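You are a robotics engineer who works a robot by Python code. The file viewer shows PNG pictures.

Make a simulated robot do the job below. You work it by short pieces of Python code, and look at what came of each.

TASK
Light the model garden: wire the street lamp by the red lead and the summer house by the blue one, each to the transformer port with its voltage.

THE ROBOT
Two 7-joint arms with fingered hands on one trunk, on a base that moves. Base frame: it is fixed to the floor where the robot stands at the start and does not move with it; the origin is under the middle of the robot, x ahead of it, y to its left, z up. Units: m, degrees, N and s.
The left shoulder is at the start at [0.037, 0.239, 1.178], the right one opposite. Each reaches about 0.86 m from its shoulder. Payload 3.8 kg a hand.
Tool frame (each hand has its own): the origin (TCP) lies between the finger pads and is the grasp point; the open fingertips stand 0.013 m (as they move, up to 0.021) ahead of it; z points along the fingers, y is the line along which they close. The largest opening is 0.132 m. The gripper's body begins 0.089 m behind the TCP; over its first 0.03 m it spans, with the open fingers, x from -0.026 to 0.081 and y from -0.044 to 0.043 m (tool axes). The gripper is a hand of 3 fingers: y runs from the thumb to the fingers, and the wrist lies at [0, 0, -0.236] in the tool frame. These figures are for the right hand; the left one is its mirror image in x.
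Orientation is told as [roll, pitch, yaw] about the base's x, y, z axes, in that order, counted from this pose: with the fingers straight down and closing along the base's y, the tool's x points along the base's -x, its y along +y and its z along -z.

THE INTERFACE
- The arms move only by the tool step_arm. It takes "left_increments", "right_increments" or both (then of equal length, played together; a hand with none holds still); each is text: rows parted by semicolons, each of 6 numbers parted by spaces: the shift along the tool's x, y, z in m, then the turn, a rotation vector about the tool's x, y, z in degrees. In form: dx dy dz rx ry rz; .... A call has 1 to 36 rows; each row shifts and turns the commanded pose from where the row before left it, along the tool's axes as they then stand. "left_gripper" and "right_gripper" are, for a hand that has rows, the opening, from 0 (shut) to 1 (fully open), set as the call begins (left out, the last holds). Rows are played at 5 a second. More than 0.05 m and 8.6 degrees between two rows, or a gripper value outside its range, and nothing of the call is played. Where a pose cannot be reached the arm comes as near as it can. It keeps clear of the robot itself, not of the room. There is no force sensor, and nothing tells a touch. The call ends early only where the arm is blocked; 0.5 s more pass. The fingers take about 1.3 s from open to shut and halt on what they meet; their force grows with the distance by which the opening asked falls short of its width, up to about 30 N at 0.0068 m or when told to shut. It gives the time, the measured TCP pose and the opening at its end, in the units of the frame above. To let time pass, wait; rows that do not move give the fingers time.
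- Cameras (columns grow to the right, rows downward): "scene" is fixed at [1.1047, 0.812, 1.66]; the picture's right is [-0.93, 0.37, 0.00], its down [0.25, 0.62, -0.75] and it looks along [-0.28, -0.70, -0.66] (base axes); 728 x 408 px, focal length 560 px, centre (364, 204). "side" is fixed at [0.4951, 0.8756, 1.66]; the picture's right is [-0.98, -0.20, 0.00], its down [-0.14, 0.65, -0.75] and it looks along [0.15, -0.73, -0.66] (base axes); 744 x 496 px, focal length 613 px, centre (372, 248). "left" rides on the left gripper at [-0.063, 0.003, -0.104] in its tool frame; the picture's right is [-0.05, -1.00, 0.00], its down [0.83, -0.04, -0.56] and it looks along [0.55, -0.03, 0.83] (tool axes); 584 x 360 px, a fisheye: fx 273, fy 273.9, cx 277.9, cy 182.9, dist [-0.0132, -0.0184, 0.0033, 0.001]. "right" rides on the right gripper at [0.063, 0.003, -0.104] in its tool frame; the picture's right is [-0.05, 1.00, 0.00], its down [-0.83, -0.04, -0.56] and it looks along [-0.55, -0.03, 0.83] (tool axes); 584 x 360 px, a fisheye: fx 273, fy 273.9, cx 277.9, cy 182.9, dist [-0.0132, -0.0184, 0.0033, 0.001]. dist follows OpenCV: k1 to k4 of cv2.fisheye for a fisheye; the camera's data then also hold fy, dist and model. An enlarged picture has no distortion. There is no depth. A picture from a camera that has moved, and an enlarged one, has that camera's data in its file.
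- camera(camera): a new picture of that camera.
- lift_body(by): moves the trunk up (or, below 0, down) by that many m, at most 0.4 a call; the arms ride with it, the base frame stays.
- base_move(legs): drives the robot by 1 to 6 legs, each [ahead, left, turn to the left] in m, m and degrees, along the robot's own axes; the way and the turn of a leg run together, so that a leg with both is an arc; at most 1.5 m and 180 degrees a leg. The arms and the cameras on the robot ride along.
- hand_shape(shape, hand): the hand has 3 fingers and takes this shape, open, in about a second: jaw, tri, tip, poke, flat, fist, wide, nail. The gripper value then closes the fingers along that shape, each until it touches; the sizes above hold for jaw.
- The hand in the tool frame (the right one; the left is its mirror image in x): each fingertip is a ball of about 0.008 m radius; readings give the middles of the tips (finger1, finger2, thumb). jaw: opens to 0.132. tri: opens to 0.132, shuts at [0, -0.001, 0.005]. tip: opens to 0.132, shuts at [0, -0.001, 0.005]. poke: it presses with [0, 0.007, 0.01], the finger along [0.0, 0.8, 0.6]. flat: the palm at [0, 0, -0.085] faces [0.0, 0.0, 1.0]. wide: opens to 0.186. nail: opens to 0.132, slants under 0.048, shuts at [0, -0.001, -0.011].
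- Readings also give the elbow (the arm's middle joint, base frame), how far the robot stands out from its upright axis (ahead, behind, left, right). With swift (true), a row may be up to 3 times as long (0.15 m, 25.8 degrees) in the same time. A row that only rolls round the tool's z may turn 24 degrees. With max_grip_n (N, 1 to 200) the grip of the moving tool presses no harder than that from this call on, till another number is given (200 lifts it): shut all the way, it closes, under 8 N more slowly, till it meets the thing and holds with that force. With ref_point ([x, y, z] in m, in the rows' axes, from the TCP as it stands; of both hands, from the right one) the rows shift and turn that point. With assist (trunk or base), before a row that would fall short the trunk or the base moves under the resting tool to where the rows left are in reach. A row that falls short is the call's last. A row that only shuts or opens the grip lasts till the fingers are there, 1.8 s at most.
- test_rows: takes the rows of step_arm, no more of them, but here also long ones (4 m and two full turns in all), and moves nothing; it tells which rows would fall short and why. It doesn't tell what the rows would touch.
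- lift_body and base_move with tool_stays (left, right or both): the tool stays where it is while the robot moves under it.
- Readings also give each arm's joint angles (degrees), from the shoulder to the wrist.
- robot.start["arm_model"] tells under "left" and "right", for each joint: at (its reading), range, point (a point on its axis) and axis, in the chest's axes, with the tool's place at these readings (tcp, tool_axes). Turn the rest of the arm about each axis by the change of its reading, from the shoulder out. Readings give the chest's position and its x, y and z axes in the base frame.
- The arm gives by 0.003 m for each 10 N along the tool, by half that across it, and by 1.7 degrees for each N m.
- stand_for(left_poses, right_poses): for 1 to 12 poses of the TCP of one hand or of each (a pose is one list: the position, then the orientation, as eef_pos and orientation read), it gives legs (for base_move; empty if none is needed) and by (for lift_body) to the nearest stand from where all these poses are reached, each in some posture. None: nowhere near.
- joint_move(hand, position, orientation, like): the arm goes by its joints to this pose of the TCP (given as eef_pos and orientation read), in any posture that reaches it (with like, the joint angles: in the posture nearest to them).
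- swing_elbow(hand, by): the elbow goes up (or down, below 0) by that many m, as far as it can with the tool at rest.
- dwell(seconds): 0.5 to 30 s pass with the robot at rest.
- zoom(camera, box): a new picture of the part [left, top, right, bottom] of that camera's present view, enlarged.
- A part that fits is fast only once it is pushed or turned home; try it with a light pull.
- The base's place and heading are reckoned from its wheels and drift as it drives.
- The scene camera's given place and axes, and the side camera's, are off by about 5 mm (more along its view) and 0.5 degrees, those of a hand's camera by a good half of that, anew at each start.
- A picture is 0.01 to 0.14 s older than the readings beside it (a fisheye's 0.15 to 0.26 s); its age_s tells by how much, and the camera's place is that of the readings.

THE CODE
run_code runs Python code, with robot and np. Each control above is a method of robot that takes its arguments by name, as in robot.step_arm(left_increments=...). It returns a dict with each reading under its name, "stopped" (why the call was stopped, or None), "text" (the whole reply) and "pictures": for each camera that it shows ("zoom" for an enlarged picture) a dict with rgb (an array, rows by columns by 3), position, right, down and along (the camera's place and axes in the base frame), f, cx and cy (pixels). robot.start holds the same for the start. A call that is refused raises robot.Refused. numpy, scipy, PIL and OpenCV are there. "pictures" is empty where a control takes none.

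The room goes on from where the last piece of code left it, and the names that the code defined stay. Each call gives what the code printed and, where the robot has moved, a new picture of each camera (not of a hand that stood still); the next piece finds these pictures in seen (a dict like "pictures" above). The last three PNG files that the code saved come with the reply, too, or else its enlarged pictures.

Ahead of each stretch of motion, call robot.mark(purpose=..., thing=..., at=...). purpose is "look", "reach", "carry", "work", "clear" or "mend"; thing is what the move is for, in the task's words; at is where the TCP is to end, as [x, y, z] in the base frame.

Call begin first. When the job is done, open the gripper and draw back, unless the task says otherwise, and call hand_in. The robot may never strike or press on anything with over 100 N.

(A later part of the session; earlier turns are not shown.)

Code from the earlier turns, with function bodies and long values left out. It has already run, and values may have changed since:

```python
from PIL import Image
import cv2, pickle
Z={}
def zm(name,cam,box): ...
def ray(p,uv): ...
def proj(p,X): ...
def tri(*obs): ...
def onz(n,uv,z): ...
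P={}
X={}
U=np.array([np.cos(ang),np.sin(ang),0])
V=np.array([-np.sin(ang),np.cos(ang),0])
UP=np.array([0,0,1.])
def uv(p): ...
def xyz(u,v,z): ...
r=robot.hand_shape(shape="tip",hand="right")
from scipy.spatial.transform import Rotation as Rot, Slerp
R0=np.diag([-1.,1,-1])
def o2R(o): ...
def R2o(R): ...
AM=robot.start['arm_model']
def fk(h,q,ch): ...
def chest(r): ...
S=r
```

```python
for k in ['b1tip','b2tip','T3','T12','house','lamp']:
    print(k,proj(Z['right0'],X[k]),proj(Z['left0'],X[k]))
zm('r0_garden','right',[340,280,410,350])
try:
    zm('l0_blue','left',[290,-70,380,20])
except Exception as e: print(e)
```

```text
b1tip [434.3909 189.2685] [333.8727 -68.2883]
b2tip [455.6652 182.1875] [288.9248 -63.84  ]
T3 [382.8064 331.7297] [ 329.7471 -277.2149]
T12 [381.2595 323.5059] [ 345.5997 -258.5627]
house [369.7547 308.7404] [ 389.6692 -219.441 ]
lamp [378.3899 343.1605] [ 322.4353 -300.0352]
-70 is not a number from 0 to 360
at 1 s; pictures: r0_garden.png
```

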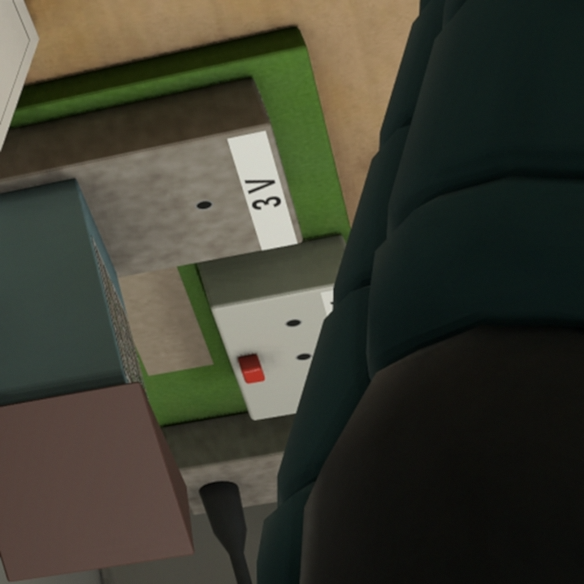

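```python
from scipy.optimize import least_squares
OB={
'T3':P['T3'],'T6':P['T6']+[('r0_garden',(304,356.5))],'T12':P['T12']+[('r0_garden',(293,323))],'lamp':P['lamp'],'house':P['house']+[('r0_garden',(204,204.5))],
'b1t':[('s_blue',(64,190)),('c_blue',(157.5,276.5)),('l_plugs',(98,28))],
'b2t':[('s_blue',(83,326.5)),('c_blue',(266.5,363))],
'r1t':[('s_red',(243,167)),('c_red',(161,180)),('l0_red',(329,169)),('r0_red',(200,433))],
'r2t':[('s_red',(378,131)),('c_red',(222,114)),('l0_red',(324,364)),('r0_red',(89,261))],
'b1b':[('s_blue',(201,177)),('c_blue',(231,220)),('l_plugs',(105,147))],
'b2b':[('s_blue',(225,314)),('c_blue',(344,304)),('l_plugs',(11,175))],
'r1b':[('s_red',(297,249)),('c_red',(256,220)),('l0_red',(164,266)),('r0_red',(380,337))],
'r2b':[('s_red',(435,212)),('c_red',(315,151)),('l0_red',(176,442)),('r0_red',(276,153))],
}
def camof(n): return {'s':0,'c':1,'l':2,'r':3}[n[0]] if n not in('scene','side') else {'side':0,'scene':1}[n]
def adj(p,c):
    q=dict(p);Rm=Rot.from_rotvec(c[:3]).as_matrix()
    for a in['right','down','along']: q[a]=Rm@p[a]
    q['position']=p['position']+c[3:6];return q
names=list(OB)
x0=np.concatenate([np.zeros(24)]+[tri(*OB[k])[0] for k in names])
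def res(x):
    C=x[:24].reshape(4,6);Xs=x[24:].reshape(-1,3);o=[]
    for k,Xk in zip(names,Xs):
        for n,q in OB[k]: o+=list((proj(adj(Z[n],C[camof(n)]),Xk)-q)/1.2)
    for i in range(4):
        s=1 if i<2 else 0.55
        o+=list(C[i,:3]/np.radians(0.4*s))+list(C[i,3:]/(0.004*s))
    o+=list((Xs[:5,2]-Xs[:5,2].mean())/0.0001)+list((Xs[5:,2]-Xs[5:,2].mean())/0.0003)
    return np.array(o)
sol=least_squares(res,x0,x_scale=0.001)
C=sol.x[:24].reshape(4,6);print(np.degrees(C[:,:3]),C[:,3:]*1000,np.abs(sol.fun).max())
cov=np.linalg.inv(sol.jac.T@sol.jac);sd=np.sqrt(np.diag(cov))[24:].reshape(-1,3)
W={k:v for k,v in zip(names,sol.x[24:].reshape(-1,3))}
for k,s in zip(names,sd): print(k,W[k],uv(W[k]),s*1000)
for a in['b1','b2','r1','r2']:
    d=W[a+'t']-W[a+'b'];print(a,np.linalg.norm(d),np.degrees(np.arctan2(d[1],d[0])))
def ZA(n): return adj(Z[n],C[camof(n)])
def tria(*obs): return tri(*[(ZA(n),q) for n,q in obs])
for k,o in dict(wellhole=[('s_well',(207,128)),('c_lamp',(671,366))],boardb=P['boardcb'],tab=P['tabNL'],lamptop=P['lamptop'],roofF=P['roofF'],trayc=[('s_posts',(450,226)),('c_posts',(351,177))],post=[('s_posts',(149,77)),('c_posts',(187,156))]).items():
    p,e=tria(*o);print(k,uv(p),e)
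```

```text
[[ 0.0311 -0.0496  0.0227]
 [ 0.0491 -0.3611 -0.2621]
 [-0.0186  0.0607  0.0649]
 [-0.0704  0.2025  0.0535]] [[-1.3005 -2.4421  0.7381]
 [ 1.091   1.2829  0.2777]
 [ 1.3558 -0.4051  0.8996]
 [-1.2925  0.7557 -1.2068]] 1.2339784622503203
T3 [1.095  0.1713 0.839 ] [ 1.0918 -0.1907  0.839 ] [2.5686 2.3344 2.3687]
T6 [1.061  0.1601 0.839 ] [ 1.056  -0.1904  0.839 ] [2.4722 2.2834 2.3712]
T12 [1.0271 0.1486 0.839 ] [ 1.0202 -0.1903  0.839 ] [2.3837 2.2396 2.3687]
lamp [1.1983 0.1825 0.839 ] [ 1.1932 -0.2134  0.839 ] [2.89   2.5259 2.3703]
house [0.9197 0.0897 0.839 ] [ 0.8995 -0.2115  0.839 ] [2.145  2.1437 2.3606]
b1t [0.5635 0.1632 0.8083] [ 0.586  -0.0271  0.8083] [1.689  1.6565 2.2254]
b2t [0.5504 0.212  0.8082] [0.5894 0.0233 0.8082] [1.6924 1.6344 2.2397]
r1t [ 0.521  -0.0128  0.8082] [ 0.489  -0.18    0.8082] [1.7006 1.8652 2.2411]
r2t [ 0.4786 -0.0389  0.8082] [ 0.4405 -0.1911  0.8082] [1.6909 1.8917 2.2624]
b1b [0.5243 0.1496 0.8081] [ 0.5445 -0.0274  0.8081] [1.6667 1.6599 2.2372]
b2b [0.5109 0.199  0.8082] [0.5478 0.0237 0.8082] [1.6679 1.6205 2.2318]
r1b [0.499  0.0224 0.8083] [ 0.4796 -0.1396  0.8083] [1.6705 1.821  2.2287]
r2b [ 0.4567 -0.0037  0.8083] [ 0.4312 -0.1507  0.8083] [1.6661 1.8438 2.2486]
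b1 0.0414464848210452 19.097973630664068
b2 0.041613114812684676 18.222166001947404
r1 0.04154008743917948 -58.03056658321731
r2 0.04140639238085963 -58.179409453877746
wellhole [ 1.1555 -0.0951  0.8602] [0.3, 0.3]
boardb [ 0.841  -0.1507  0.8023] [0.1, 0.1]
tab [0.3843 0.0661 0.7983] [1.4, 1.4]
lamptop [ 1.1908 -0.2538  1.0438] [0.5, 0.5]
roofF [ 0.8949 -0.2767  0.9571] [4.8, 4.8]
trayc [ 0.6472 -0.0601  0.8284] [2.1, 2.1]
post [ 0.7756 -0.0961  0.906 ] [0.5, 0.5]
at 1 s; pictures: none, as the robot has not moved
```

```python
def ik(h,p,R,ch,q0,it=150,center=0.0):
    q=np.array(q0,float);rg=np.array(AM[h]['range']);mid=rg.mean(1);half=(rg[:,1]-rg[:,0])/2
    for i in range(it):
        P_,Rc,pts,ax=fk(h,q,ch)
        e=np.concatenate([p-P_,0.25*Rot.from_matrix(R@Rc.T).as_rotvec()])
        J=np.concatenate([np.cross(ax,P_-pts).T,0.25*ax.T])
        Ji=J.T@np.linalg.inv(J@J.T+1e-4*np.eye(6))
        dq=Ji@e
        if center and i<it-10:
            t=(q-mid)/half;dq+=(np.eye(7)-np.linalg.pinv(J)@J)@(-center*t**5)
        m=np.abs(dq).max()
        if m>0.3: dq*=0.3/m
        q=np.clip(q+np.degrees(dq),rg[:,0],rg[:,1])
        if not center and np.linalg.norm(e)<1e-5: break
    P_,Rc,pts,ax=fk(h,q,ch)
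    err=np.linalg.norm(np.concatenate([p-P_,0.25*Rot.from_matrix(R@Rc.T).as_rotvec()]))
    return q,err,np.minimum(q-rg[:,0],rg[:,1]-q).min(),pts[3]
def graspR(h,a,n,th=55,rho=25.4):
    a=np.array(a,float);n=np.array(n,float);th=np.radians(th);rho=np.radians(rho)
    z=np.sin(th)*a-np.cos(th)*n;e1=np.cos(th)*a+np.sin(th)*n;s=np.cross(n,a)
    y0=-s if h=='right' else s
    y=np.cos(rho)*y0+np.sin(rho)*e1
    return np.column_stack([np.cross(y,z),y,z])
def allik(h,p,R,ch,n=12):
    rg=np.array(AM[h]['range']);rng=np.random.default_rng(0);out=[]
    for i in range(n):
        q,e,m,el=ik(h,p,R,ch,rg[:,0]+(rg[:,1]-rg[:,0])*rng.uniform(0.1,0.9,7),it=70,center=0.3)
        if e<1e-3 and not any(np.abs(q-o[0]).max()<25 for o in out): out.append((q,m,el))
    return sorted(out,key=lambda o:-o[1])
ch0=chest(S)
for h,k in[('left','b2'),('right','b1')]:
    p=(W[k+'t']+W[k+'b'])/2
    for o in allik(h,p,graspR(h,U,UP),ch0): print(h,np.round(o[0]),round(o[1]),o[2])
def standch(u,v,hd,dz=0):
    Rz=Rot.from_euler('z',hd+18.8,degrees=True).as_matrix()
    return xyz(u,v,0)+Rz@(ch0[0]+[0,0,dz]),Rz@ch0[1]
def ndir(az): return np.cos(np.radians(az))*V+np.sin(np.radians(az))*U   # az from the table's front toward +u
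ch=standch(1.0,0.34,-90)
for h,k,azs in[('left','T3',[30,60,90]),('right','house',[-30,-60,-90])]:
  for az in azs:
    for o in allik(h,W[k]+[0,0,0.02],graspR(h,-UP,ndir(az)),ch,8): print(h,az,np.round(o[0]),round(o[1]),uv(o[2]))
```

```text
left [ 18.   5. -17. 109. -29. -71. 106.] 28 [0.0866 0.2565 0.8513]
left [  99.   39. -128.  110.   22.  -78. -149.] 19 [0.3513 0.3205 1.1845]
left [ 17.  -1. -12. 109. 149.  68. -80.] 15 [0.0761 0.2264 0.8495]
left [  91.   44. -118.  111. -162.   81.   22.] 2 [0.3384 0.3551 1.1544]
right [ 48.  -3. -49.  77. -15. -62. 116.] 20 [ 0.217  -0.167   0.9173]
right [ 112.   -3. -131.   77.   31.  -49. -158.] 14 [ 0.323  -0.0804  1.1839]
right [ 101.    4. -117.   77. -155.   56.    6.] 9 [ 0.3409 -0.1277  1.1435]
right [ 38. -14. -34.  76. 156.  57. -80.] 8 [ 0.1636 -0.1266  0.8995]
left 30 [ 52.  43. -45. 109.  42. -72. -82.] 35 [1.408  0.0865 1.0061]
left 30 [ 76.  56. -78. 110.  48. -53. -61.] 34 [1.4248 0.0438 1.126 ]
left 30 [  65.   52.  -63.  110. -134.   61.  110.] 30 [1.4259 0.061  1.0733]
left 30 [ 123.   39. -141.  109. -162.   21. -171.] 1 [1.289  0.0056 1.3104]
left 60 [  58.   51.  -50.   99. -108.   58.   57.] 45 [1.4319 0.0766 1.051 ]
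left 60 [  60.   52.  -53.   99.   73.  -56. -122.] 45 [1.4344 0.0736 1.0609]
left 90 [ 86.  54. -90.  81. -54.  47.   1.] 57 [1.4031 0.0245 1.1631]
left 90 [ 70.  50. -62.  81. -76.  61.   9.] 54 [1.41   0.0427 1.0922]
left 90 [110. -16. 130.  81. 114.  93. -73.] 7 [1.0596 0.0306 1.1637]
left 90 [  62.   44.  -45.   81.   92.  -72. -169.] 3 [1.3979 0.0548 1.0451]
right -30 [ 53.  43. -43. 105.  44. -70. -86.] 39 [0.5948 0.0829 1.0081]
right -30 [ 77.  55. -78. 106.  51. -50. -65.] 38 [0.5767 0.0419 1.1295]
right -30 [  67.   52.  -64.  105. -131.   58.  107.] 33 [0.575  0.0561 1.0836]
right -30 [ 122.   39. -142.  105. -162.   17. -171.] 1 [0.7105 0.0045 1.3076]
right -60 [  60.   50.  -50.   94. -105.   58.   52.] 50 [0.5738 0.0708 1.0529]
right -60 [  61.   51.  -53.   94.   76.  -56. -127.] 45 [0.5713 0.0683 1.0619]
right -90 [ 72.  48. -62.  74. -73.  63.   5.] 52 [0.6004 0.0354 1.0942]
right -90 [107. -14. 127.  74. 115.  94. -70.] 9 [0.9223 0.0205 1.1553]
at 1 s; pictures: none, as the robot has not moved
```

```python
def manifold(h,p,R,ch,q0,step=4,nmax=120):
    rg=np.array(AM[h]['range']);out=[]
    for sg in(1,-1):
        q=np.array(q0,float);prev=None;L=[]
        for i in range(nmax):
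            P_,Rc,pts,ax=fk(h,q,ch);J=np.concatenate([np.cross(ax,P_-pts).T,0.25*ax.T])
            nv=np.linalg.svd(J)[2][-1]
            if prev is None: nv=nv*sg*np.sign(nv[2])
            elif nv@prev<0: nv=-nv
            prev=nv;qn=q+nv*step*3
            if (qn<rg[:,0]).any() or (qn>rg[:,1]).any(): break
            q,e,m,el=ik(h,p,R,ch,qn,it=20)
            if e>1e-3: break
            L.append((q,m,el))
        out=out+L if sg==-1 else L[::-1]
    return out
for th in(55,):
  for h,k in[('left','b2'),('right','b1')]:
    p=(W[k+'t']+W[k+'b'])/2;R=graspR(h,U,UP,th)
    for o in allik(h,p,R,ch0):
        print(h,th)
        for q,m,el in manifold(h,p,R,ch0,o[0])[::2]: print('   ',np.round(q),round(m),el)
```

```text
left 55
    [ 15. -22.   4. 109. -36. -55.  78.] 1 [0.0582 0.1186 0.8714]
    [ 15.  -8.  -6. 109. -33. -64.  92.] 15 [0.066  0.1866 0.8524]
    [ 20.  12. -22. 109. -26. -75. 113.] 35 [0.1011 0.2893 0.8578]
    [ 26.  24. -33. 110. -20. -81. 127.] 34 [0.1364 0.3463 0.8834]
    [ 34.  34. -45. 110. -13. -85. 140.] 30 [0.1763 0.3874 0.922 ]
    [ 44.  42. -58. 110.  -6. -87. 154.] 18 [0.2165 0.4109 0.9682]
    [ 56.  47. -73. 111.   1. -88. 166.] 6 [0.2539 0.4176 1.0169]
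left 55
    [  82.   47. -106.  111.   14.  -84. -167.] 5 [0.3207 0.3829 1.1204]
    [  94.   42. -121.  110.   20.  -81. -155.] 17 [0.343  0.3449 1.1644]
    [ 108.   30. -141.  110.   27.  -72. -136.] 6 [0.36   0.2617 1.218 ]
left 55
    [  15.  -21.    4.  109.  145.   56. -101.] 2 [0.0584 0.1227 0.8697]
    [ 15.  -8.  -7. 109. 147.  64. -87.] 15 [0.0669 0.1911 0.8518]
    [ 21.  13. -22. 109. 154.  75. -66.] 10 [0.1032 0.2933 0.8589]
    [ 27.  25. -34. 110. 161.  81. -52.] 3 [0.1389 0.3494 0.8855]
left 55
    [  97.   41. -125.  110. -159.   79.   28.] 5 [0.3477 0.3324 1.1753]
    [ 106.   32. -138.  110. -154.   74.   41.] 9 [0.359  0.2765 1.2111]
right 55
    [ 33. -22. -24.  76. -30. -52.  89.] 1 [ 0.1308 -0.0926  0.9017]
    [ 40. -12. -37.  77. -23. -58. 103.] 11 [ 0.1717 -0.1339  0.9006]
    [ 52.   0. -55.  77. -11. -63. 123.] 23 [ 0.2394 -0.1792  0.9317]
    [ 63.   6. -68.  78.  -3. -65. 137.] 29 [ 0.2809 -0.1931  0.9703]
    [ 73.   9. -82.  78.   6. -65. 151.] 21 [ 0.314 -0.192  1.018]
    [ 85.   9. -96.  78.  14. -62. 165.] 7 [ 0.3355 -0.1762  1.0696]
right 55
    [ 107.    0. -125.   77.   28.  -53. -165.] 7 [ 0.3332 -0.1025  1.1677]
    [ 120.  -12. -143.   77.   36.  -42. -143.] 4 [ 0.2933 -0.0355  1.2048]
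right 55
    [  90.    8. -103.   78. -162.   61.   -7.] 2 [ 0.3413 -0.1624  1.0966]
    [ 106.    1. -123.   77. -152.   53.   13.] 12 [ 0.335  -0.1072  1.1635]
    [ 115.   -6. -136.   77. -147.   47.   28.] 11 [ 0.3128 -0.0628  1.1939]
right 55
    [ 35. -19. -28.  76. 152.  54. -87.] 4 [ 0.1428 -0.1061  0.8994]
    [ 46.  -5. -47.  77. 163.  61. -66.] 1 [ 0.2085 -0.1616  0.913 ]
at 1 s; pictures: none, as the robot has not moved
```

```python
def pose(h,r=None):
    r=r or S
    return np.array(r[h+'_eef_pos']),o2R(r[h+'_orientation'])
def seg(p0,R0_,p1,R1,n=None,dl=0.035,da=7.5):
    rv=Rot.from_matrix(R0_.T@R1).as_rotvec()
    if n is None: n=int(max(1,np.ceil(np.linalg.norm(p1-p0)/dl),np.ceil(np.degrees(np.linalg.norm(rv))/da)))
    return [(p0+(p1-p0)*t,R0_@Rot.from_rotvec(rv*t).as_matrix()) for t in np.arange(1,n+1)/n]
def rows(start,path):
    p,R=start;o=[]
    for p1,R1 in path:
        d=R.T@(p1-p);rv=np.degrees(Rot.from_matrix(R.T@R1).as_rotvec())
        o.append(' '.join('%.5f'%x for x in d)+' '+' '.join('%.3f'%x for x in rv));p,R=p1,R1
    return '; '.join(o)
def follow(h,path,q0,ch,center=0.15,show=3):
    q=np.array(q0,float);out=[]
    for i,(p,R) in enumerate(path):
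        q,e,m,el=ik(h,p,R,ch,q,it=25,center=center);out.append((q,e,m,el))
        if show and(i%show==0 or i==len(path)-1): print('  ',i,np.round(q),round(e,4),round(m),el)
    return out
for th in(50,55):
  for h,k in[('left','b2'),('right','b1')]:
    p=(W[k+'t']+W[k+'b'])/2;R=graspR(h,U,UP,th)
    path=seg(*pose(h),p+[0,0,0.06],R)+seg(p+[0,0,0.06],R,p,R)
    print(h,th,len(path))
    t=robot.test_rows(**{h+'_increments':rows(pose(h),path)});print(t['text'])
    if th==55: follow(h,path,S[h+'_joint angles'],ch0)
```

```text
left 50 9
every row is in reach
left fingertips at the last pose, as now bent (base frame): [[0.54, 0.274, 0.837], [0.524, 0.279, 0.821], [0.536, 0.136, 0.781]]
right 50 21
right hand would fall short: row 19 (row 19: the arm would meet the other arm; short by 0.012 m and 4.0 degrees; another posture of the arm reaches the last pose; with assist the robot looks for a place from which the rows are in reach)
right fingertips at the last pose, as now bent (base frame): [[0.594, 0.109, 0.838], [0.584, 0.095, 0.821], [0.506, 0.216, 0.781]]
left 55 10
every row is in reach
left fingertips at the last pose, as now bent (base frame): [[0.537, 0.273, 0.84], [0.522, 0.279, 0.822], [0.538, 0.137, 0.779]]
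   0 [ 86.  73. -61. 124. -88.  93. -20.] 0.0 20 [0.2519 0.4777 1.2189]
   3 [  96.   68.  -87.  129. -117.   81.   -7.] 0.0 15 [0.2763 0.4508 1.2342]
   6 [  94.   56. -104.  123. -149.   83.    9.] 0.0 15 [0.3149 0.4048 1.1968]
   9 [  93.   43. -120.  110. -161.   81.   24.] 0.0 3 [0.3418 0.3479 1.1616]
right 55 21
right hand would fall short: row 19 (row 19: the arm would meet the other arm; short by 0.004 m and 1.0 degrees; another posture of the arm reaches the last pose; with assist the robot looks for a place from which the rows are in reach)
right fingertips at the last pose, as now bent (base frame): [[0.592, 0.108, 0.841], [0.583, 0.094, 0.823], [0.509, 0.217, 0.78]]
   0 [ 148.   58. -121.  120.  -50.   58.  162.] 0.0 10 [ 0.2313 -0.3531  1.4263]
   3 [ 153.   48. -137.  118.  -36.   34.  167.] 0.0 5 [ 0.2329 -0.2983  1.4468]
   6 [ 154.   33. -147.  118.   14.   12.  141.] 0.0076 0 [ 0.2394 -0.2208  1.4501]
   9 [ 131.   43. -123.  117.   65.  -20.   98.] 0.0 24 [ 0.3087 -0.2913  1.3616]
   12 [ 91.  41. -83. 113.  44. -56. 106.] 0.0 31 [ 0.3476 -0.3309  1.1628]
   15 [ 69.  23. -65. 103.  20. -71. 113.] 0.0 41 [ 0.3189 -0.2741  1.0238]
   18 [ 55.   1. -52.  85.  -7. -72. 119.] 0.0 24 [ 0.2528 -0.1785  0.944 ]
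   20 [ 49.  -2. -50.  77. -14. -62. 118.] 0.0 21 [ 0.2223 -0.1702  0.9204]
at 1 s; pictures: scene, side
```

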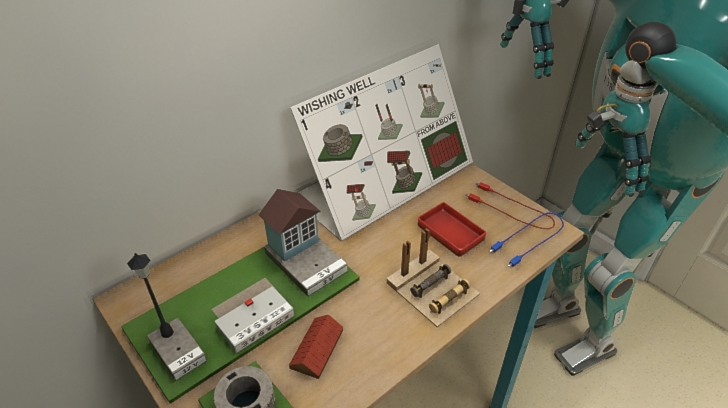

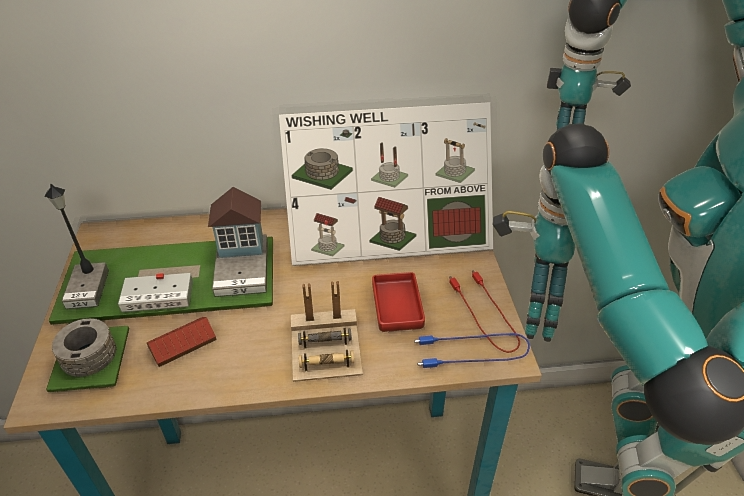

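```python
CMD={h:pose(h) for h in('left','right')}
def brief(r):
    print('stopped:',r['stopped'],'t',r['time_s'],'base',r['robot x, y, heading'],'chest',r['chest position'])
    for h in('left','right'):
        print(h,r[h+'_eef_pos'],r[h+'_orientation'],'w',r[h+'_width'],r[h+'_fingertips'],'q',r[h+'_joint angles'],'elb',r[h+'_elbow'])
def go(left=None,right=None,lg=None,rg=None,test=True,**kw):
    global S
    n=max(len(left or []),len(right or []));a={}
    for h,path,g in(('left',left,lg),('right',right,rg)):
        if path:
            path=list(path)+[path[-1]]*(n-len(path))
            a[h+'_increments']=rows(CMD[h],path)
    if test:
        t=robot.test_rows(**a)
        if 'every row is in reach' not in t['text']:
            print('NOT RUN:',t['text']);return None
    if lg is not None: a['left_gripper']=lg
    if rg is not None: a['right_gripper']=rg
    S=robot.step_arm(**a,**kw)
    for h,path in(('left',left),('right',right)):
        if path:
            p,R=pose(h);print(h,'err mm',(p-path[-1][0])*1000,'deg',np.degrees(Rot.from_matrix(R@path[-1][1].T).as_rotvec()))
            CMD[h]=path[-1] if not S['stopped'] else (p,R)
    brief(S);return S
def ctool(h): return np.array([0.006 if h=='left' else -0.006,-0.0005,0.0055])
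def tcp(h,c,R): return np.array(c)-R@ctool(h)
a=W['b2t']-W['b2b'];a[2]=0;a/=np.linalg.norm(a)
c=W['b2b']+a*0.0135+[0,0,0.002]
R=graspR('left',a,UP,57,26)
pa=tcp('left',c+[0,0,0.06]-a*0.02,R)
path=seg(*CMD['left'],pa,R,n=10)
print(robot.test_rows(left_increments=rows(CMD['left'],path+seg(pa,R,tcp('left',c,R),R)))['text'])
robot.mark(purpose="reach",thing="blue lead's first plug",at=list(map(float,tcp('left',c,R))))
S=robot.hand_shape(shape="tip",hand="left")
go(left=path,lg=0.16)
```

```text
every row is in reach
left fingertips at the last pose, as now bent (base frame): [[0.53, 0.268, 0.851], [0.515, 0.274, 0.833], [0.53, 0.132, 0.788]]
left err mm [-0.6535 -0.0884 -1.5072] deg [-0.0246 -0.1858 -0.0173]
stopped: None t 4.3 base [-0.002, 0.002, -0.1] chest [-0.0046, -0.0002, 1.1719]
left [0.5033, 0.1943, 0.8764] [34.1, -49.1, -23.7] w 0.0196 [[-0.012, 0.0179, 0.0059], [0.0127, 0.0181, 0.006], [-0.0002, -0.0202, 0.0036]] q [85.2, 51.3, -101.6, 123.9, -163.9, 94.6, 9.1] elb [0.3175, 0.3954, 1.1457]
right [0.3537, -0.1151, 1.0746] [0.0, 0.0, 0.0] w 0.1318 [[0.0119, 0.0738, 0.0044], [-0.0124, 0.0742, 0.0058], [0.0002, -0.0754, 0.004]] q [158.6, 53.0, -133.1, 120.1, -41.1, 55.2, 147.9] elb [0.2007, -0.3195, 1.4636]
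at 4 s; pictures: scene, left, side
```

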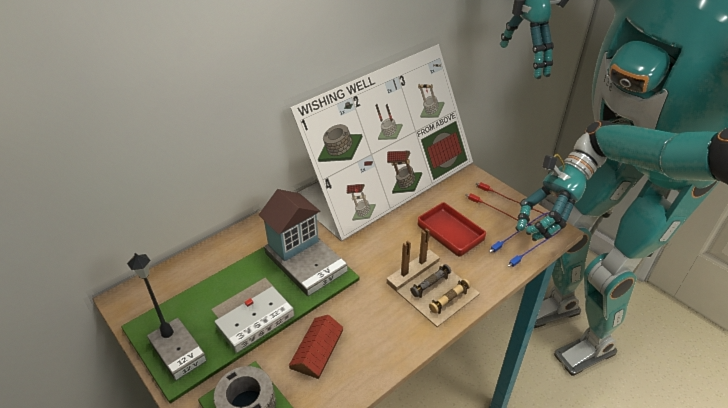

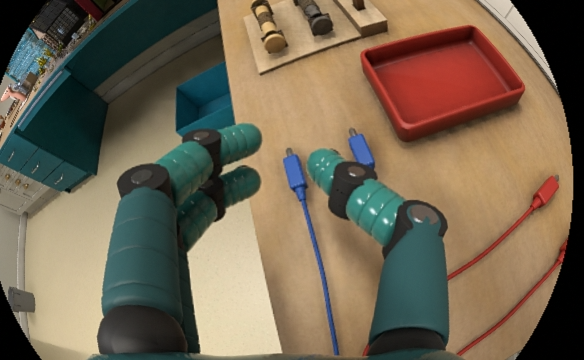

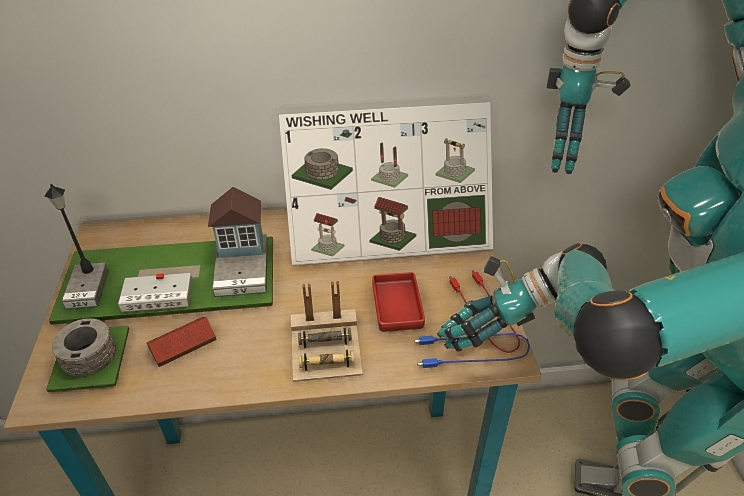

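```python
Z['l1']=seen['left']
zm('l1_plug','left',[255,120,365,230])
zm('l1_thumb','left',[290,120,460,290])
zm('s1_hand','side',[405,280,529,380])
print(Z['l1']['position'],Z['l1_plug']['f'])
for q in[(177,86),(177,128),(222,63),(186,136),(230,115)]:
    print(q,uv(onz('l1',q,0)),uv(onz('l1',q,0.2)))
```

```text
[0.4586 0.1533 0.9808] 1379.0
(177, 86) [1.8582 0.7234 0.    ] [1.5779 0.5753 0.2   ]
(177, 128) [ 1.4974  0.7209 -0.    ] [1.2907 0.5733 0.2   ]
(222, 63) [1.8479 0.3862 0.    ] [1.5697 0.3069 0.2   ]
(186, 136) [1.4086 0.6601 0.    ] [1.2199 0.525  0.2   ]
(230, 115) [1.4079 0.3858 0.    ] [1.2194 0.3066 0.2   ]
at 4 s; pictures: l1_plug.png, l1_thumb.png, s1_hand.png
```

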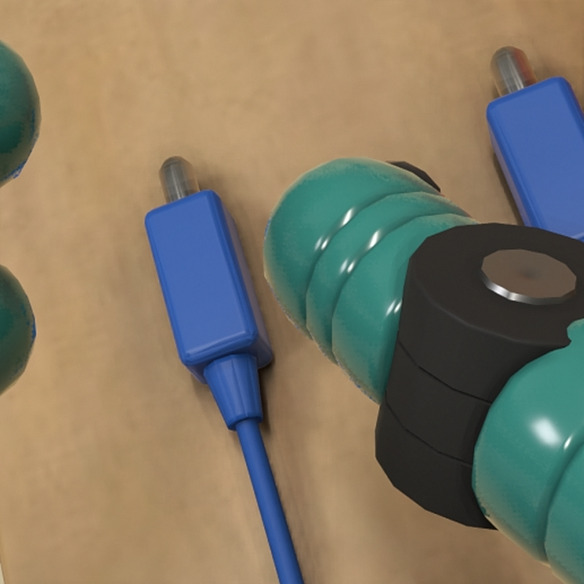

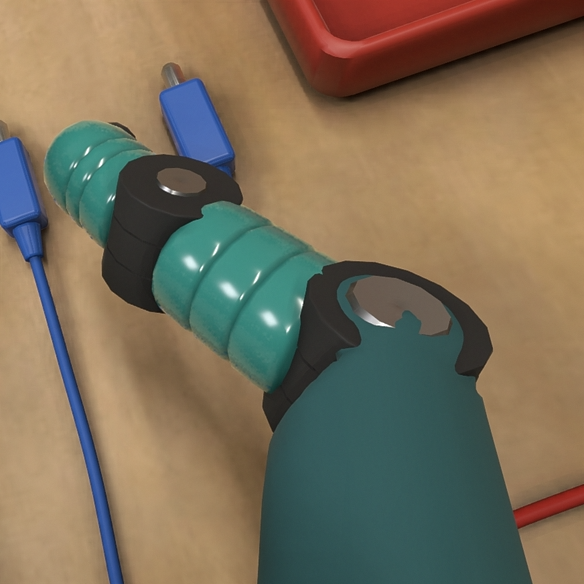

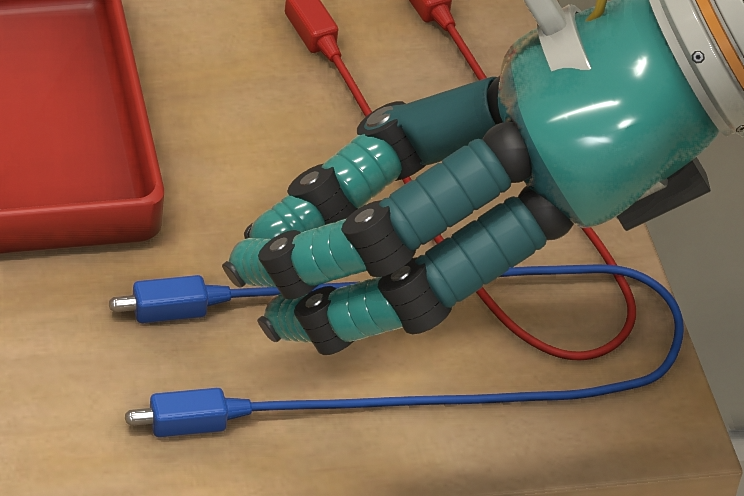

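```python
pL,RL=pose('left')
def intool(p,h='left',r=None):
    a,R=pose(h,r);return R.T@(p-a)
for k,o in dict(th_d=[('l1_thumb',(182,181)),('s1_hand',(311,177))],th_m=[('l1_thumb',(399,304)),('s1_hand',(378,117))],f_d=[('l1',(203,134)),('s1_hand',(281,241))],f_m=[('l1',(143,175)),('s1_hand',(367,214))]).items():
    p,e=tria(*o);print(k,intool(p)*1000,e)
for k,o in dict(b2t=[('l1_plug',(176,171)),('s_blue',(83,326.5)),('c_blue',(266.5,363))],b2b=[('l1_plug',(246,421)),('s_blue',(225,314)),('c_blue',(344,304))],b1t=[('l1_plug',(509,63)),('s_blue',(64,190)),('c_blue',(157.5,276.5))]).items():
    p,e=tria(*o);print(k,p,W[k],e)
def boxpts(b,a,L0,L1,w,hh,n=UP):
    s=np.cross(n,a);return np.array([b+a*l+s*y*w/2+n*z*hh/2 for l in(L0,L1) for y in(-1,1) for z in(-1,1)])
EDG=[(0,1),(0,2),(1,3),(2,3),(4,5),(4,6),(5,7),(6,7),(0,4),(1,5),(2,6),(3,7)]
def draw(p,name,boxes=(),pts=(),circ=(),k=1):
    im=cv2.resize(np.ascontiguousarray(p['rgb']),None,fx=k,fy=k,interpolation=cv2.INTER_CUBIC)
    f=lambda X_:tuple(np.round(((proj(p,X_)+0.0)*k-0.5)*16).astype(int))
    for B in boxes:
        for i,j in EDG: cv2.line(im,f(B[i]),f(B[j]),(255,255,0),1,cv2.LINE_AA,4)
    for X_ in pts: cv2.circle(im,f(X_),32,(255,0,255),-1,cv2.LINE_AA,4)
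    for X_,r_ in circ: cv2.circle(im,f(X_),int(16*k*p['f']*r_/((X_-p['position'])@p['along'])),(0,255,255),1,cv2.LINE_AA,4)
    Image.fromarray(im).save(name+'.png')
B=boxpts(W['b2b'],a,0.008,0.034,0.012,0.012)
tips=[(pL+RL@np.array(t),0.008) for t in S['left_fingertips']]
draw(ZA('l1_plug'),'o1',[B],[W['b2b']],tips+[(W['b2t'],0.0028)])
draw(ZA('s1_hand'),'o2',[B],[W['b2b']],tips+[(W['b2t'],0.0028)])
zm('c1_hand','scene',[495,140,640,270])
```

```text
th_d [-14.1453 -30.4793 -15.9771] [0.3, 0.3]
th_m [-16.0393 -46.9602 -43.3179] [0.4, 0.4]
f_d [-23.7622  28.3783 -10.7996] [0.1, 0.1]
f_m [-24.2471  39.3441 -42.0792] [0.6, 0.6]
b2t [0.5507 0.2122 0.8087] [0.5504 0.212  0.8082] [0.3, 0.3, 0.0]
b2b [0.5116 0.1995 0.8091] [0.5109 0.199  0.8082] [0.9, 0.7, 0.2]
b1t [0.5636 0.1644 0.8094] [0.5635 0.1632 0.8083] [0.4, 0.3, 0.4]
at 4 s; pictures: o1.png, o2.png, c1_hand.png
```

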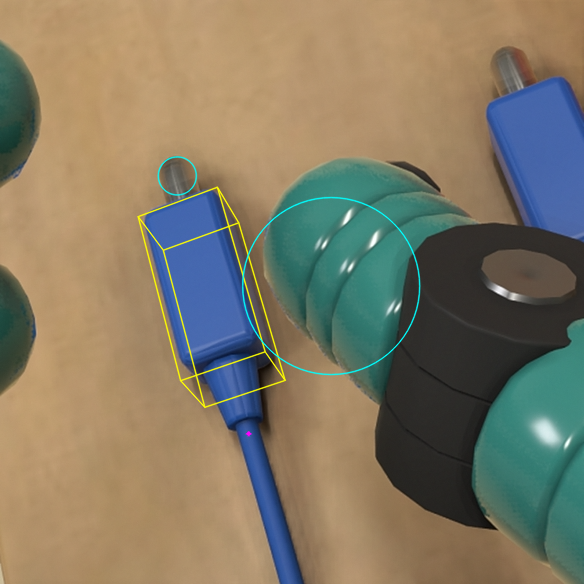

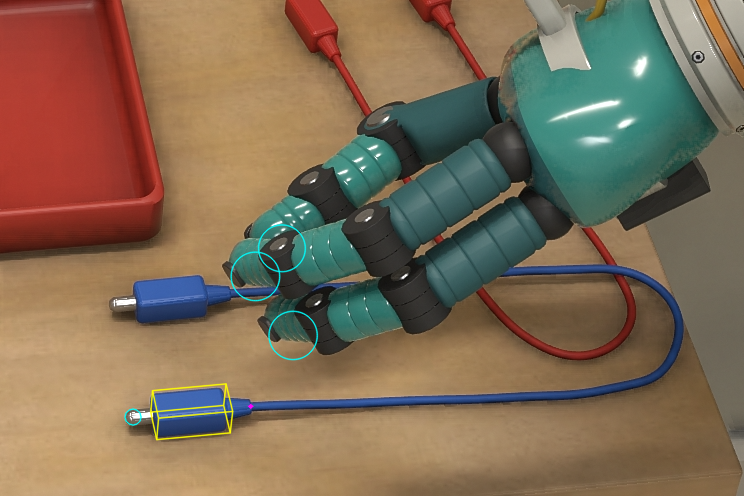

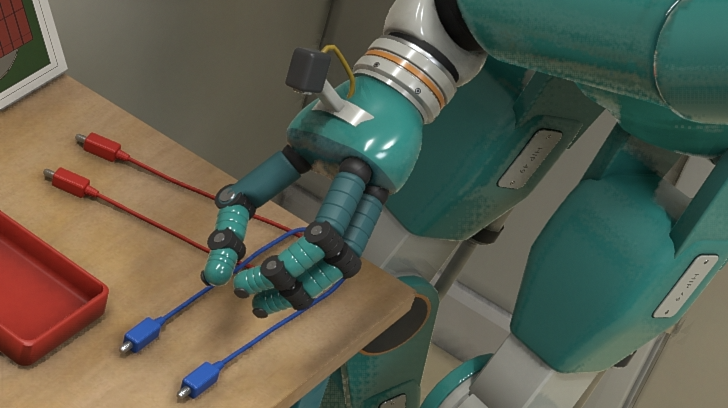

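```python
S1=S
zm('l1_tips','left',[215,105,355,245])
zm('s1_tips','side',[415,300,498,355])
zm('c1_tips','scene',[490,195,590,251])
```

```text
at 4 s; pictures: l1_tips.png, s1_tips.png, c1_tips.png
```

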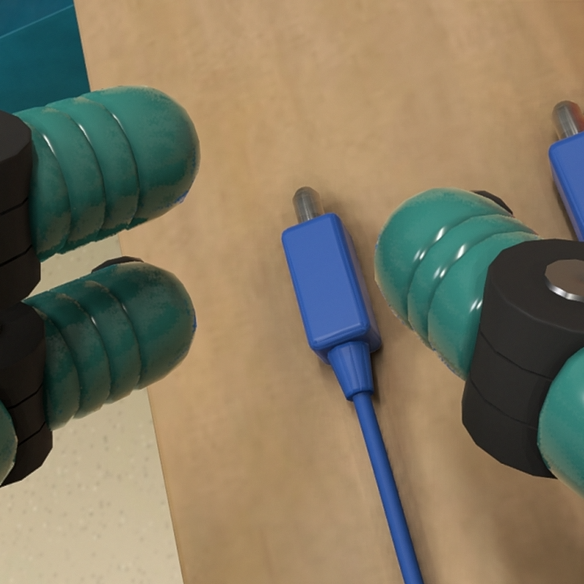

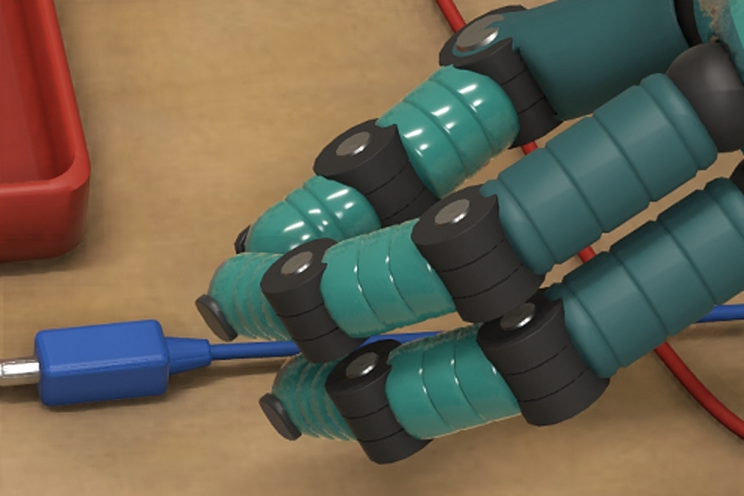

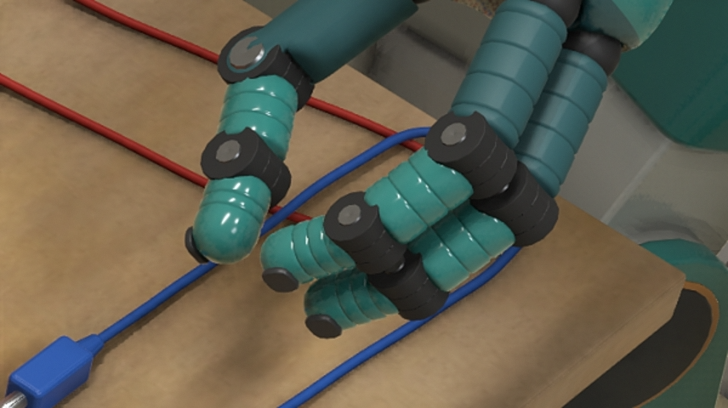

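```python
ST={}
for n in Z:
    if n[0]=='l' or n[0]=='r': ST[n]=S1 if n.startswith('l1') else robot.start
_zm=zm
def zm(name,cam,box):
    p=_zm(name,cam,box);ST[name]=S;return p
def adj2(n,c):
    p=Z[n];i=camof(n)
    if i<2: return adj(p,c)
    Rt=o2R(ST[n][('left' if i==2 else 'right')+'_orientation'])
    return adj(p,np.concatenate([Rt@c[:3],Rt@c[3:6]]))
OB['b2t'].append(('l1_plug',(176,171)));OB['b2b'].append(('l1_plug',(246,421)));OB['b1t'].append(('l1_plug',(509,63)))
OB2={'thd':[('l1_thumb',(182,181)),('s1_tips',(353,143)),('c1_tips',(228,150))],
'thm':[('l1_thumb',(399,304)),('s1_tips',(477,36)),('c1_tips',(246,53))],
'fd':[('s1_tips',(297,262)),('c1_tips',(349,214))],
'fm':[('s1_tips',(452,211)),('c1_tips',(453,133))]}
KN=[(pL+RL@np.array(t),o) for t,o in zip(S1['left_fingertips'],[
 [('l1_tips',(135,149),3),('c1_tips',(291,256),4),('s1_tips',(245,290),5)],
 [('l1_tips',(138,320),3),('c1_tips',(333,306),4),('s1_tips',(308,393),5)],
 [('l1_tips',(440,252),3),('c1_tips',(226,231),3),('s1_tips',(285,238),6)]])]
def BA():
    global C,W
    allo={**OB,**OB2};names=list(allo)
    x0=np.concatenate([np.zeros(24)]+[tri(*allo[k])[0] for k in names]+[k[0] for k in KN])
    def res(x):
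        C=x[:24].reshape(4,6);Xs=x[24:].reshape(-1,3);o=[];cc={}
        def cam(n):
            if n not in cc: cc[n]=adj2(n,C[camof(n)])
            return cc[n]
        for k,Xk in zip(names,Xs):
            for n,q in allo[k]:
                sg=1.2 if camof(n)<2 else max(1.2,Z[n]['f']*0.0002/np.linalg.norm(Xk-Z[n]['position']))
                o+=list((proj(cam(n),Xk)-q)/sg)
        for (Xk,ob),Xe in zip(KN,Xs[len(names):]):
            o+=list((Xe-Xk)/0.0006)
            for n,q,sg in ob: o+=list((proj(cam(n),Xe)-q)/sg)
        for i in range(4):
            s=1 if i<2 else 0.55
            o+=list(C[i,:3]/np.radians(0.4*s))+list(C[i,3:]/(0.004*s))
        o+=list((Xs[:5,2]-Xs[:5,2].mean())/0.0001)+list((Xs[5:13,2]-Xs[5:13,2].mean())/0.0003)
        return np.array(o)
    sol=least_squares(res,x0,x_scale=0.001)
    C=sol.x[:24].reshape(4,6);print(np.degrees(C[:,:3]),'\n',C[:,3:]*1000,np.abs(sol.fun).max(),np.sqrt((sol.fun**2).mean()))
    sd=np.sqrt(np.diag(np.linalg.inv(sol.jac.T@sol.jac)))[24:].reshape(-1,3)
    W={k:v for k,v in zip(names,sol.x[24:].reshape(-1,3))}
    for k,s in zip(names,sd): print(k,W[k],uv(W[k]),s*1000)
    return sol
sol=BA()
def ZA(n): return adj2(n,C[camof(n)])
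for k in OB2: print(k,intool(W[k])*1000)
print(np.array([intool(p) for p in sol.x[-9:].reshape(3,3)])*1000)
a=W['b2t']-W['b2b'];a[2]=0;a/=np.linalg.norm(a)
B=boxpts(W['b2b'],a,0.0085,0.0335,0.012,0.012)
draw(ZA('l1_tips'),'o1',[B],[W['b2b']],tips+[(W['b2t'],0.0028)])
draw(ZA('s_blue'),'o2',[B],[W['b2b']],[(W['b2t'],0.0028)],k=2)
draw(ZA('c_blue'),'o3',[B],[W['b2b']],[(W['b2t'],0.0028)],k=2)
```

```text
[[-0.1669 -0.1377  0.0741]
 [ 0.2115 -0.2324 -0.3036]
 [-0.2604  0.462  -0.1244]
 [-0.0669  0.3088 -0.0633]] 
 [[-5.6517  5.7348 -1.8576]
 [ 2.8648  3.7473  1.7225]
 [-0.7669  2.6835 -3.1212]
 [ 3.4839  2.7008  1.2885]] 2.099895216027446 0.6884929108647694
T3 [1.0944 0.175  0.8372] [ 1.0924 -0.1871  0.8372] [1.5722 1.3021 1.1611]
T6 [1.0603 0.1638 0.8372] [ 1.0566 -0.1867  0.8372] [1.4832 1.2478 1.1634]
T12 [1.0263 0.1522 0.8372] [ 1.0206 -0.1866  0.8372] [1.3975 1.2009 1.1599]
lamp [1.198  0.1863 0.8372] [ 1.1941 -0.2097  0.8372] [1.8617 1.4726 1.1641]
house [0.9187 0.0931 0.8372] [ 0.8997 -0.208   0.8372] [1.1562 1.0826 1.1479]
b1t [0.5615 0.1676 0.8071] [ 0.5855 -0.0223  0.8071] [0.4997 0.4349 0.5714]
b2t [0.5483 0.216  0.8068] [0.5886 0.0278 0.8068] [0.486  0.4431 0.5597]
r1t [ 0.5188 -0.0096  0.8068] [ 0.4881 -0.1763  0.8068] [0.58   0.7345 0.6127]
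r2t [ 0.4763 -0.0358  0.8067] [ 0.4393 -0.1874  0.8067] [0.5872 0.789  0.6136]
b1b [0.5221 0.1535 0.8067] [ 0.5437 -0.023   0.8067] [0.5039 0.5698 0.6219]
b2b [0.5089 0.2029 0.8068] [0.5472 0.028  0.8068] [0.4499 0.4326 0.581 ]
r1b [0.4968 0.0258 0.8069] [ 0.4786 -0.1357  0.8069] [0.5451 0.7065 0.6136]
r2b [ 0.4544 -0.0005  0.8069] [ 0.43   -0.1469  0.8069] [0.5599 0.7588 0.6117]
thd [0.4989 0.1607 0.881 ] [ 0.524  -0.0086  0.881 ] [0.4095 0.4303 0.556 ]
thm [0.4784 0.1359 0.8897] [ 0.4967 -0.0255  0.8897] [0.3836 0.5218 0.6606]
fd [0.5054 0.2177 0.9095] [0.5486 0.0432 0.9095] [0.4623 0.6681 0.7675]
fm [0.4797 0.2198 0.9315] [0.525  0.0535 0.9315] [0.4726 0.6845 0.7608]
thd [ -9.6779 -29.2448 -14.85  ]
thm [-10.5223 -47.9226 -42.3366]
fd [-20.1535  33.7751 -10.1106]
fm [-20.7665  45.2125 -42.0176]
[[-11.715   17.3142   5.5603]
 [ 12.1504  17.3298   6.1308]
 [ -0.8907 -19.1691   4.0086]]
at 4 s; pictures: o1.png, o2.png, o3.png
```

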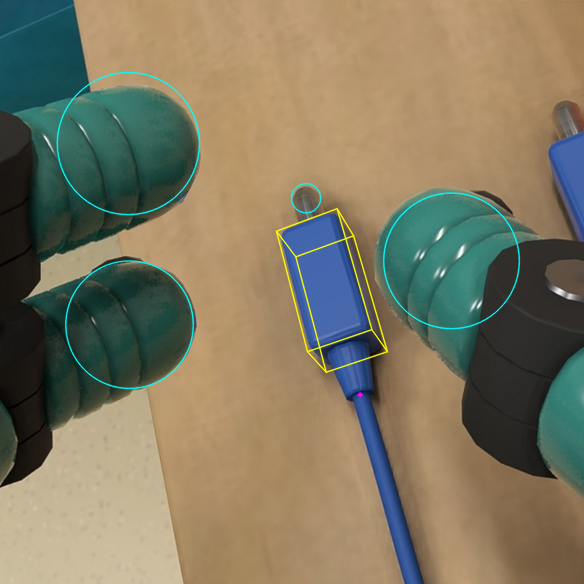

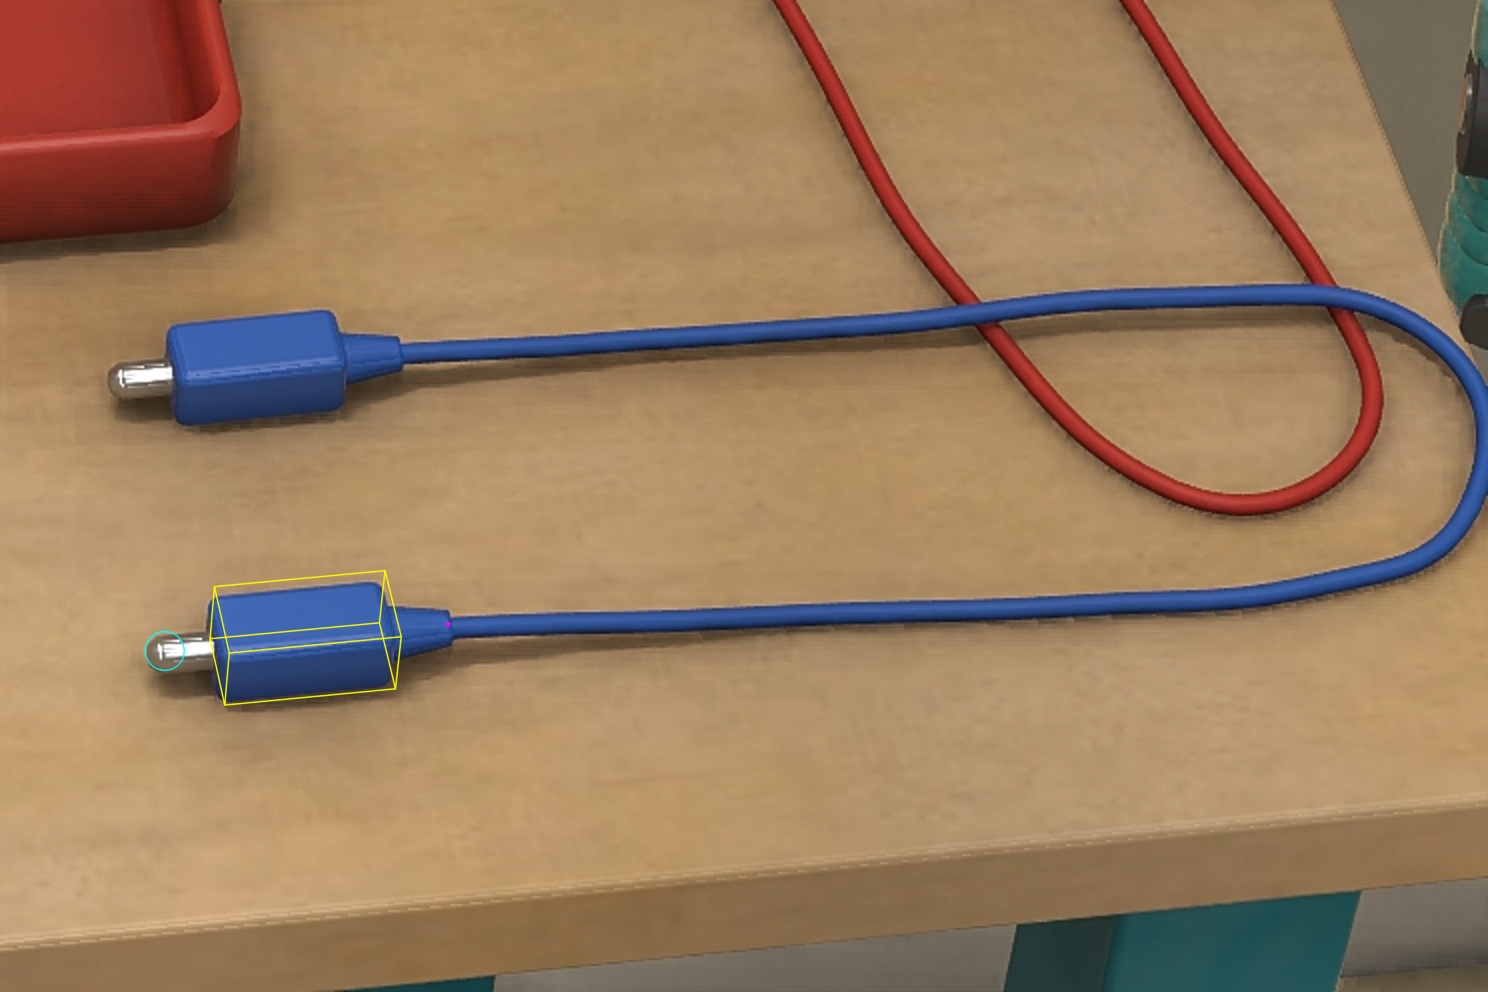

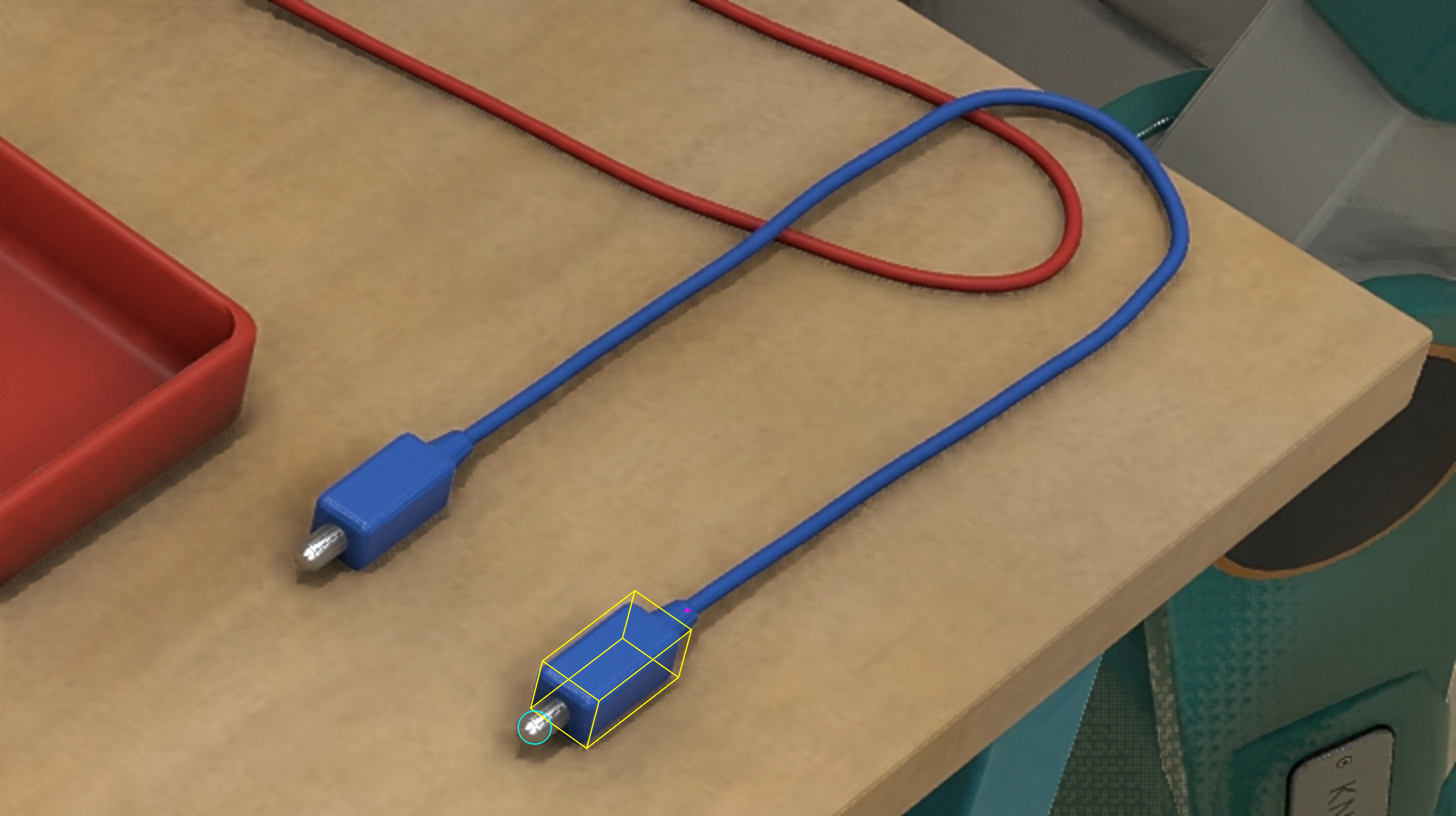

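```python
def ctool(h): return np.array([0.006 if h=='left' else -0.006,-0.0005,0.005])
cb2=W['b2b']+a*0.0135;cb2[2]=0.8090
RG=graspR('left',a,UP,57,26);ab2=a.copy()
p1=tcp('left',cb2+[0,0,0.022]-a*0.003,RG);p2=tcp('left',cb2+[0,0,0.0045],RG)
path=seg(*CMD['left'],p1,RG,n=2)+seg(p1,RG,p2,RG,n=2)
go(left=path,lg=0.13)
def tipsw(h,r=None):
    p,R=pose(h,r);return np.array([p+R@np.array(t) for t in (r or S)[h+'_fingertips']])
def rel(pts,b,a,n=UP): return (np.array(pts)-b)@np.column_stack([a,np.cross(n,a),n])*1000
print(rel(tipsw('left'),W['b2b'],a))
zm('l2_tips','left',[215,105,355,245]);zm('s2_tips','side',[400,330,483,385]);zm('c2_tips','scene',[480,225,580,281])
```

```text
left err mm [ 1.0614  0.3718 -1.3298] deg [-0.0445 -0.068  -0.4345]
stopped: None t 5.6 base [-0.002, 0.0021, -0.1] chest [-0.0049, 0.0002, 1.1721]
left [0.5224, 0.2051, 0.8196] [34.0, -49.0, -23.8] w 0.0171 [[-0.0127, 0.0158, 0.0047], [0.0121, 0.0162, 0.0049], [-0.0005, -0.0184, 0.0039]] q [90.9, 44.8, -117.3, 113.9, -164.1, 85.3, 21.6] elb [0.3369, 0.3633, 1.1548]
right [0.3534, -0.1147, 1.0749] [0.0, 0.0, 0.0] w 0.1318 [[0.0119, 0.0738, 0.0044], [-0.0124, 0.0742, 0.0058], [0.0002, -0.0754, 0.004]] q [158.6, 53.0, -133.1, 120.1, -41.1, 55.2, 147.9] elb [0.2007, -0.3195, 1.4636]
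[[ 27.4724   6.3777  25.6123]
 [ 15.6975  17.6777   6.9334]
 [ 12.4905 -18.9237   4.2932]]
at 6 s; pictures: scene, left, side, l2_tips.png, s2_tips.png, c2_tips.png
```

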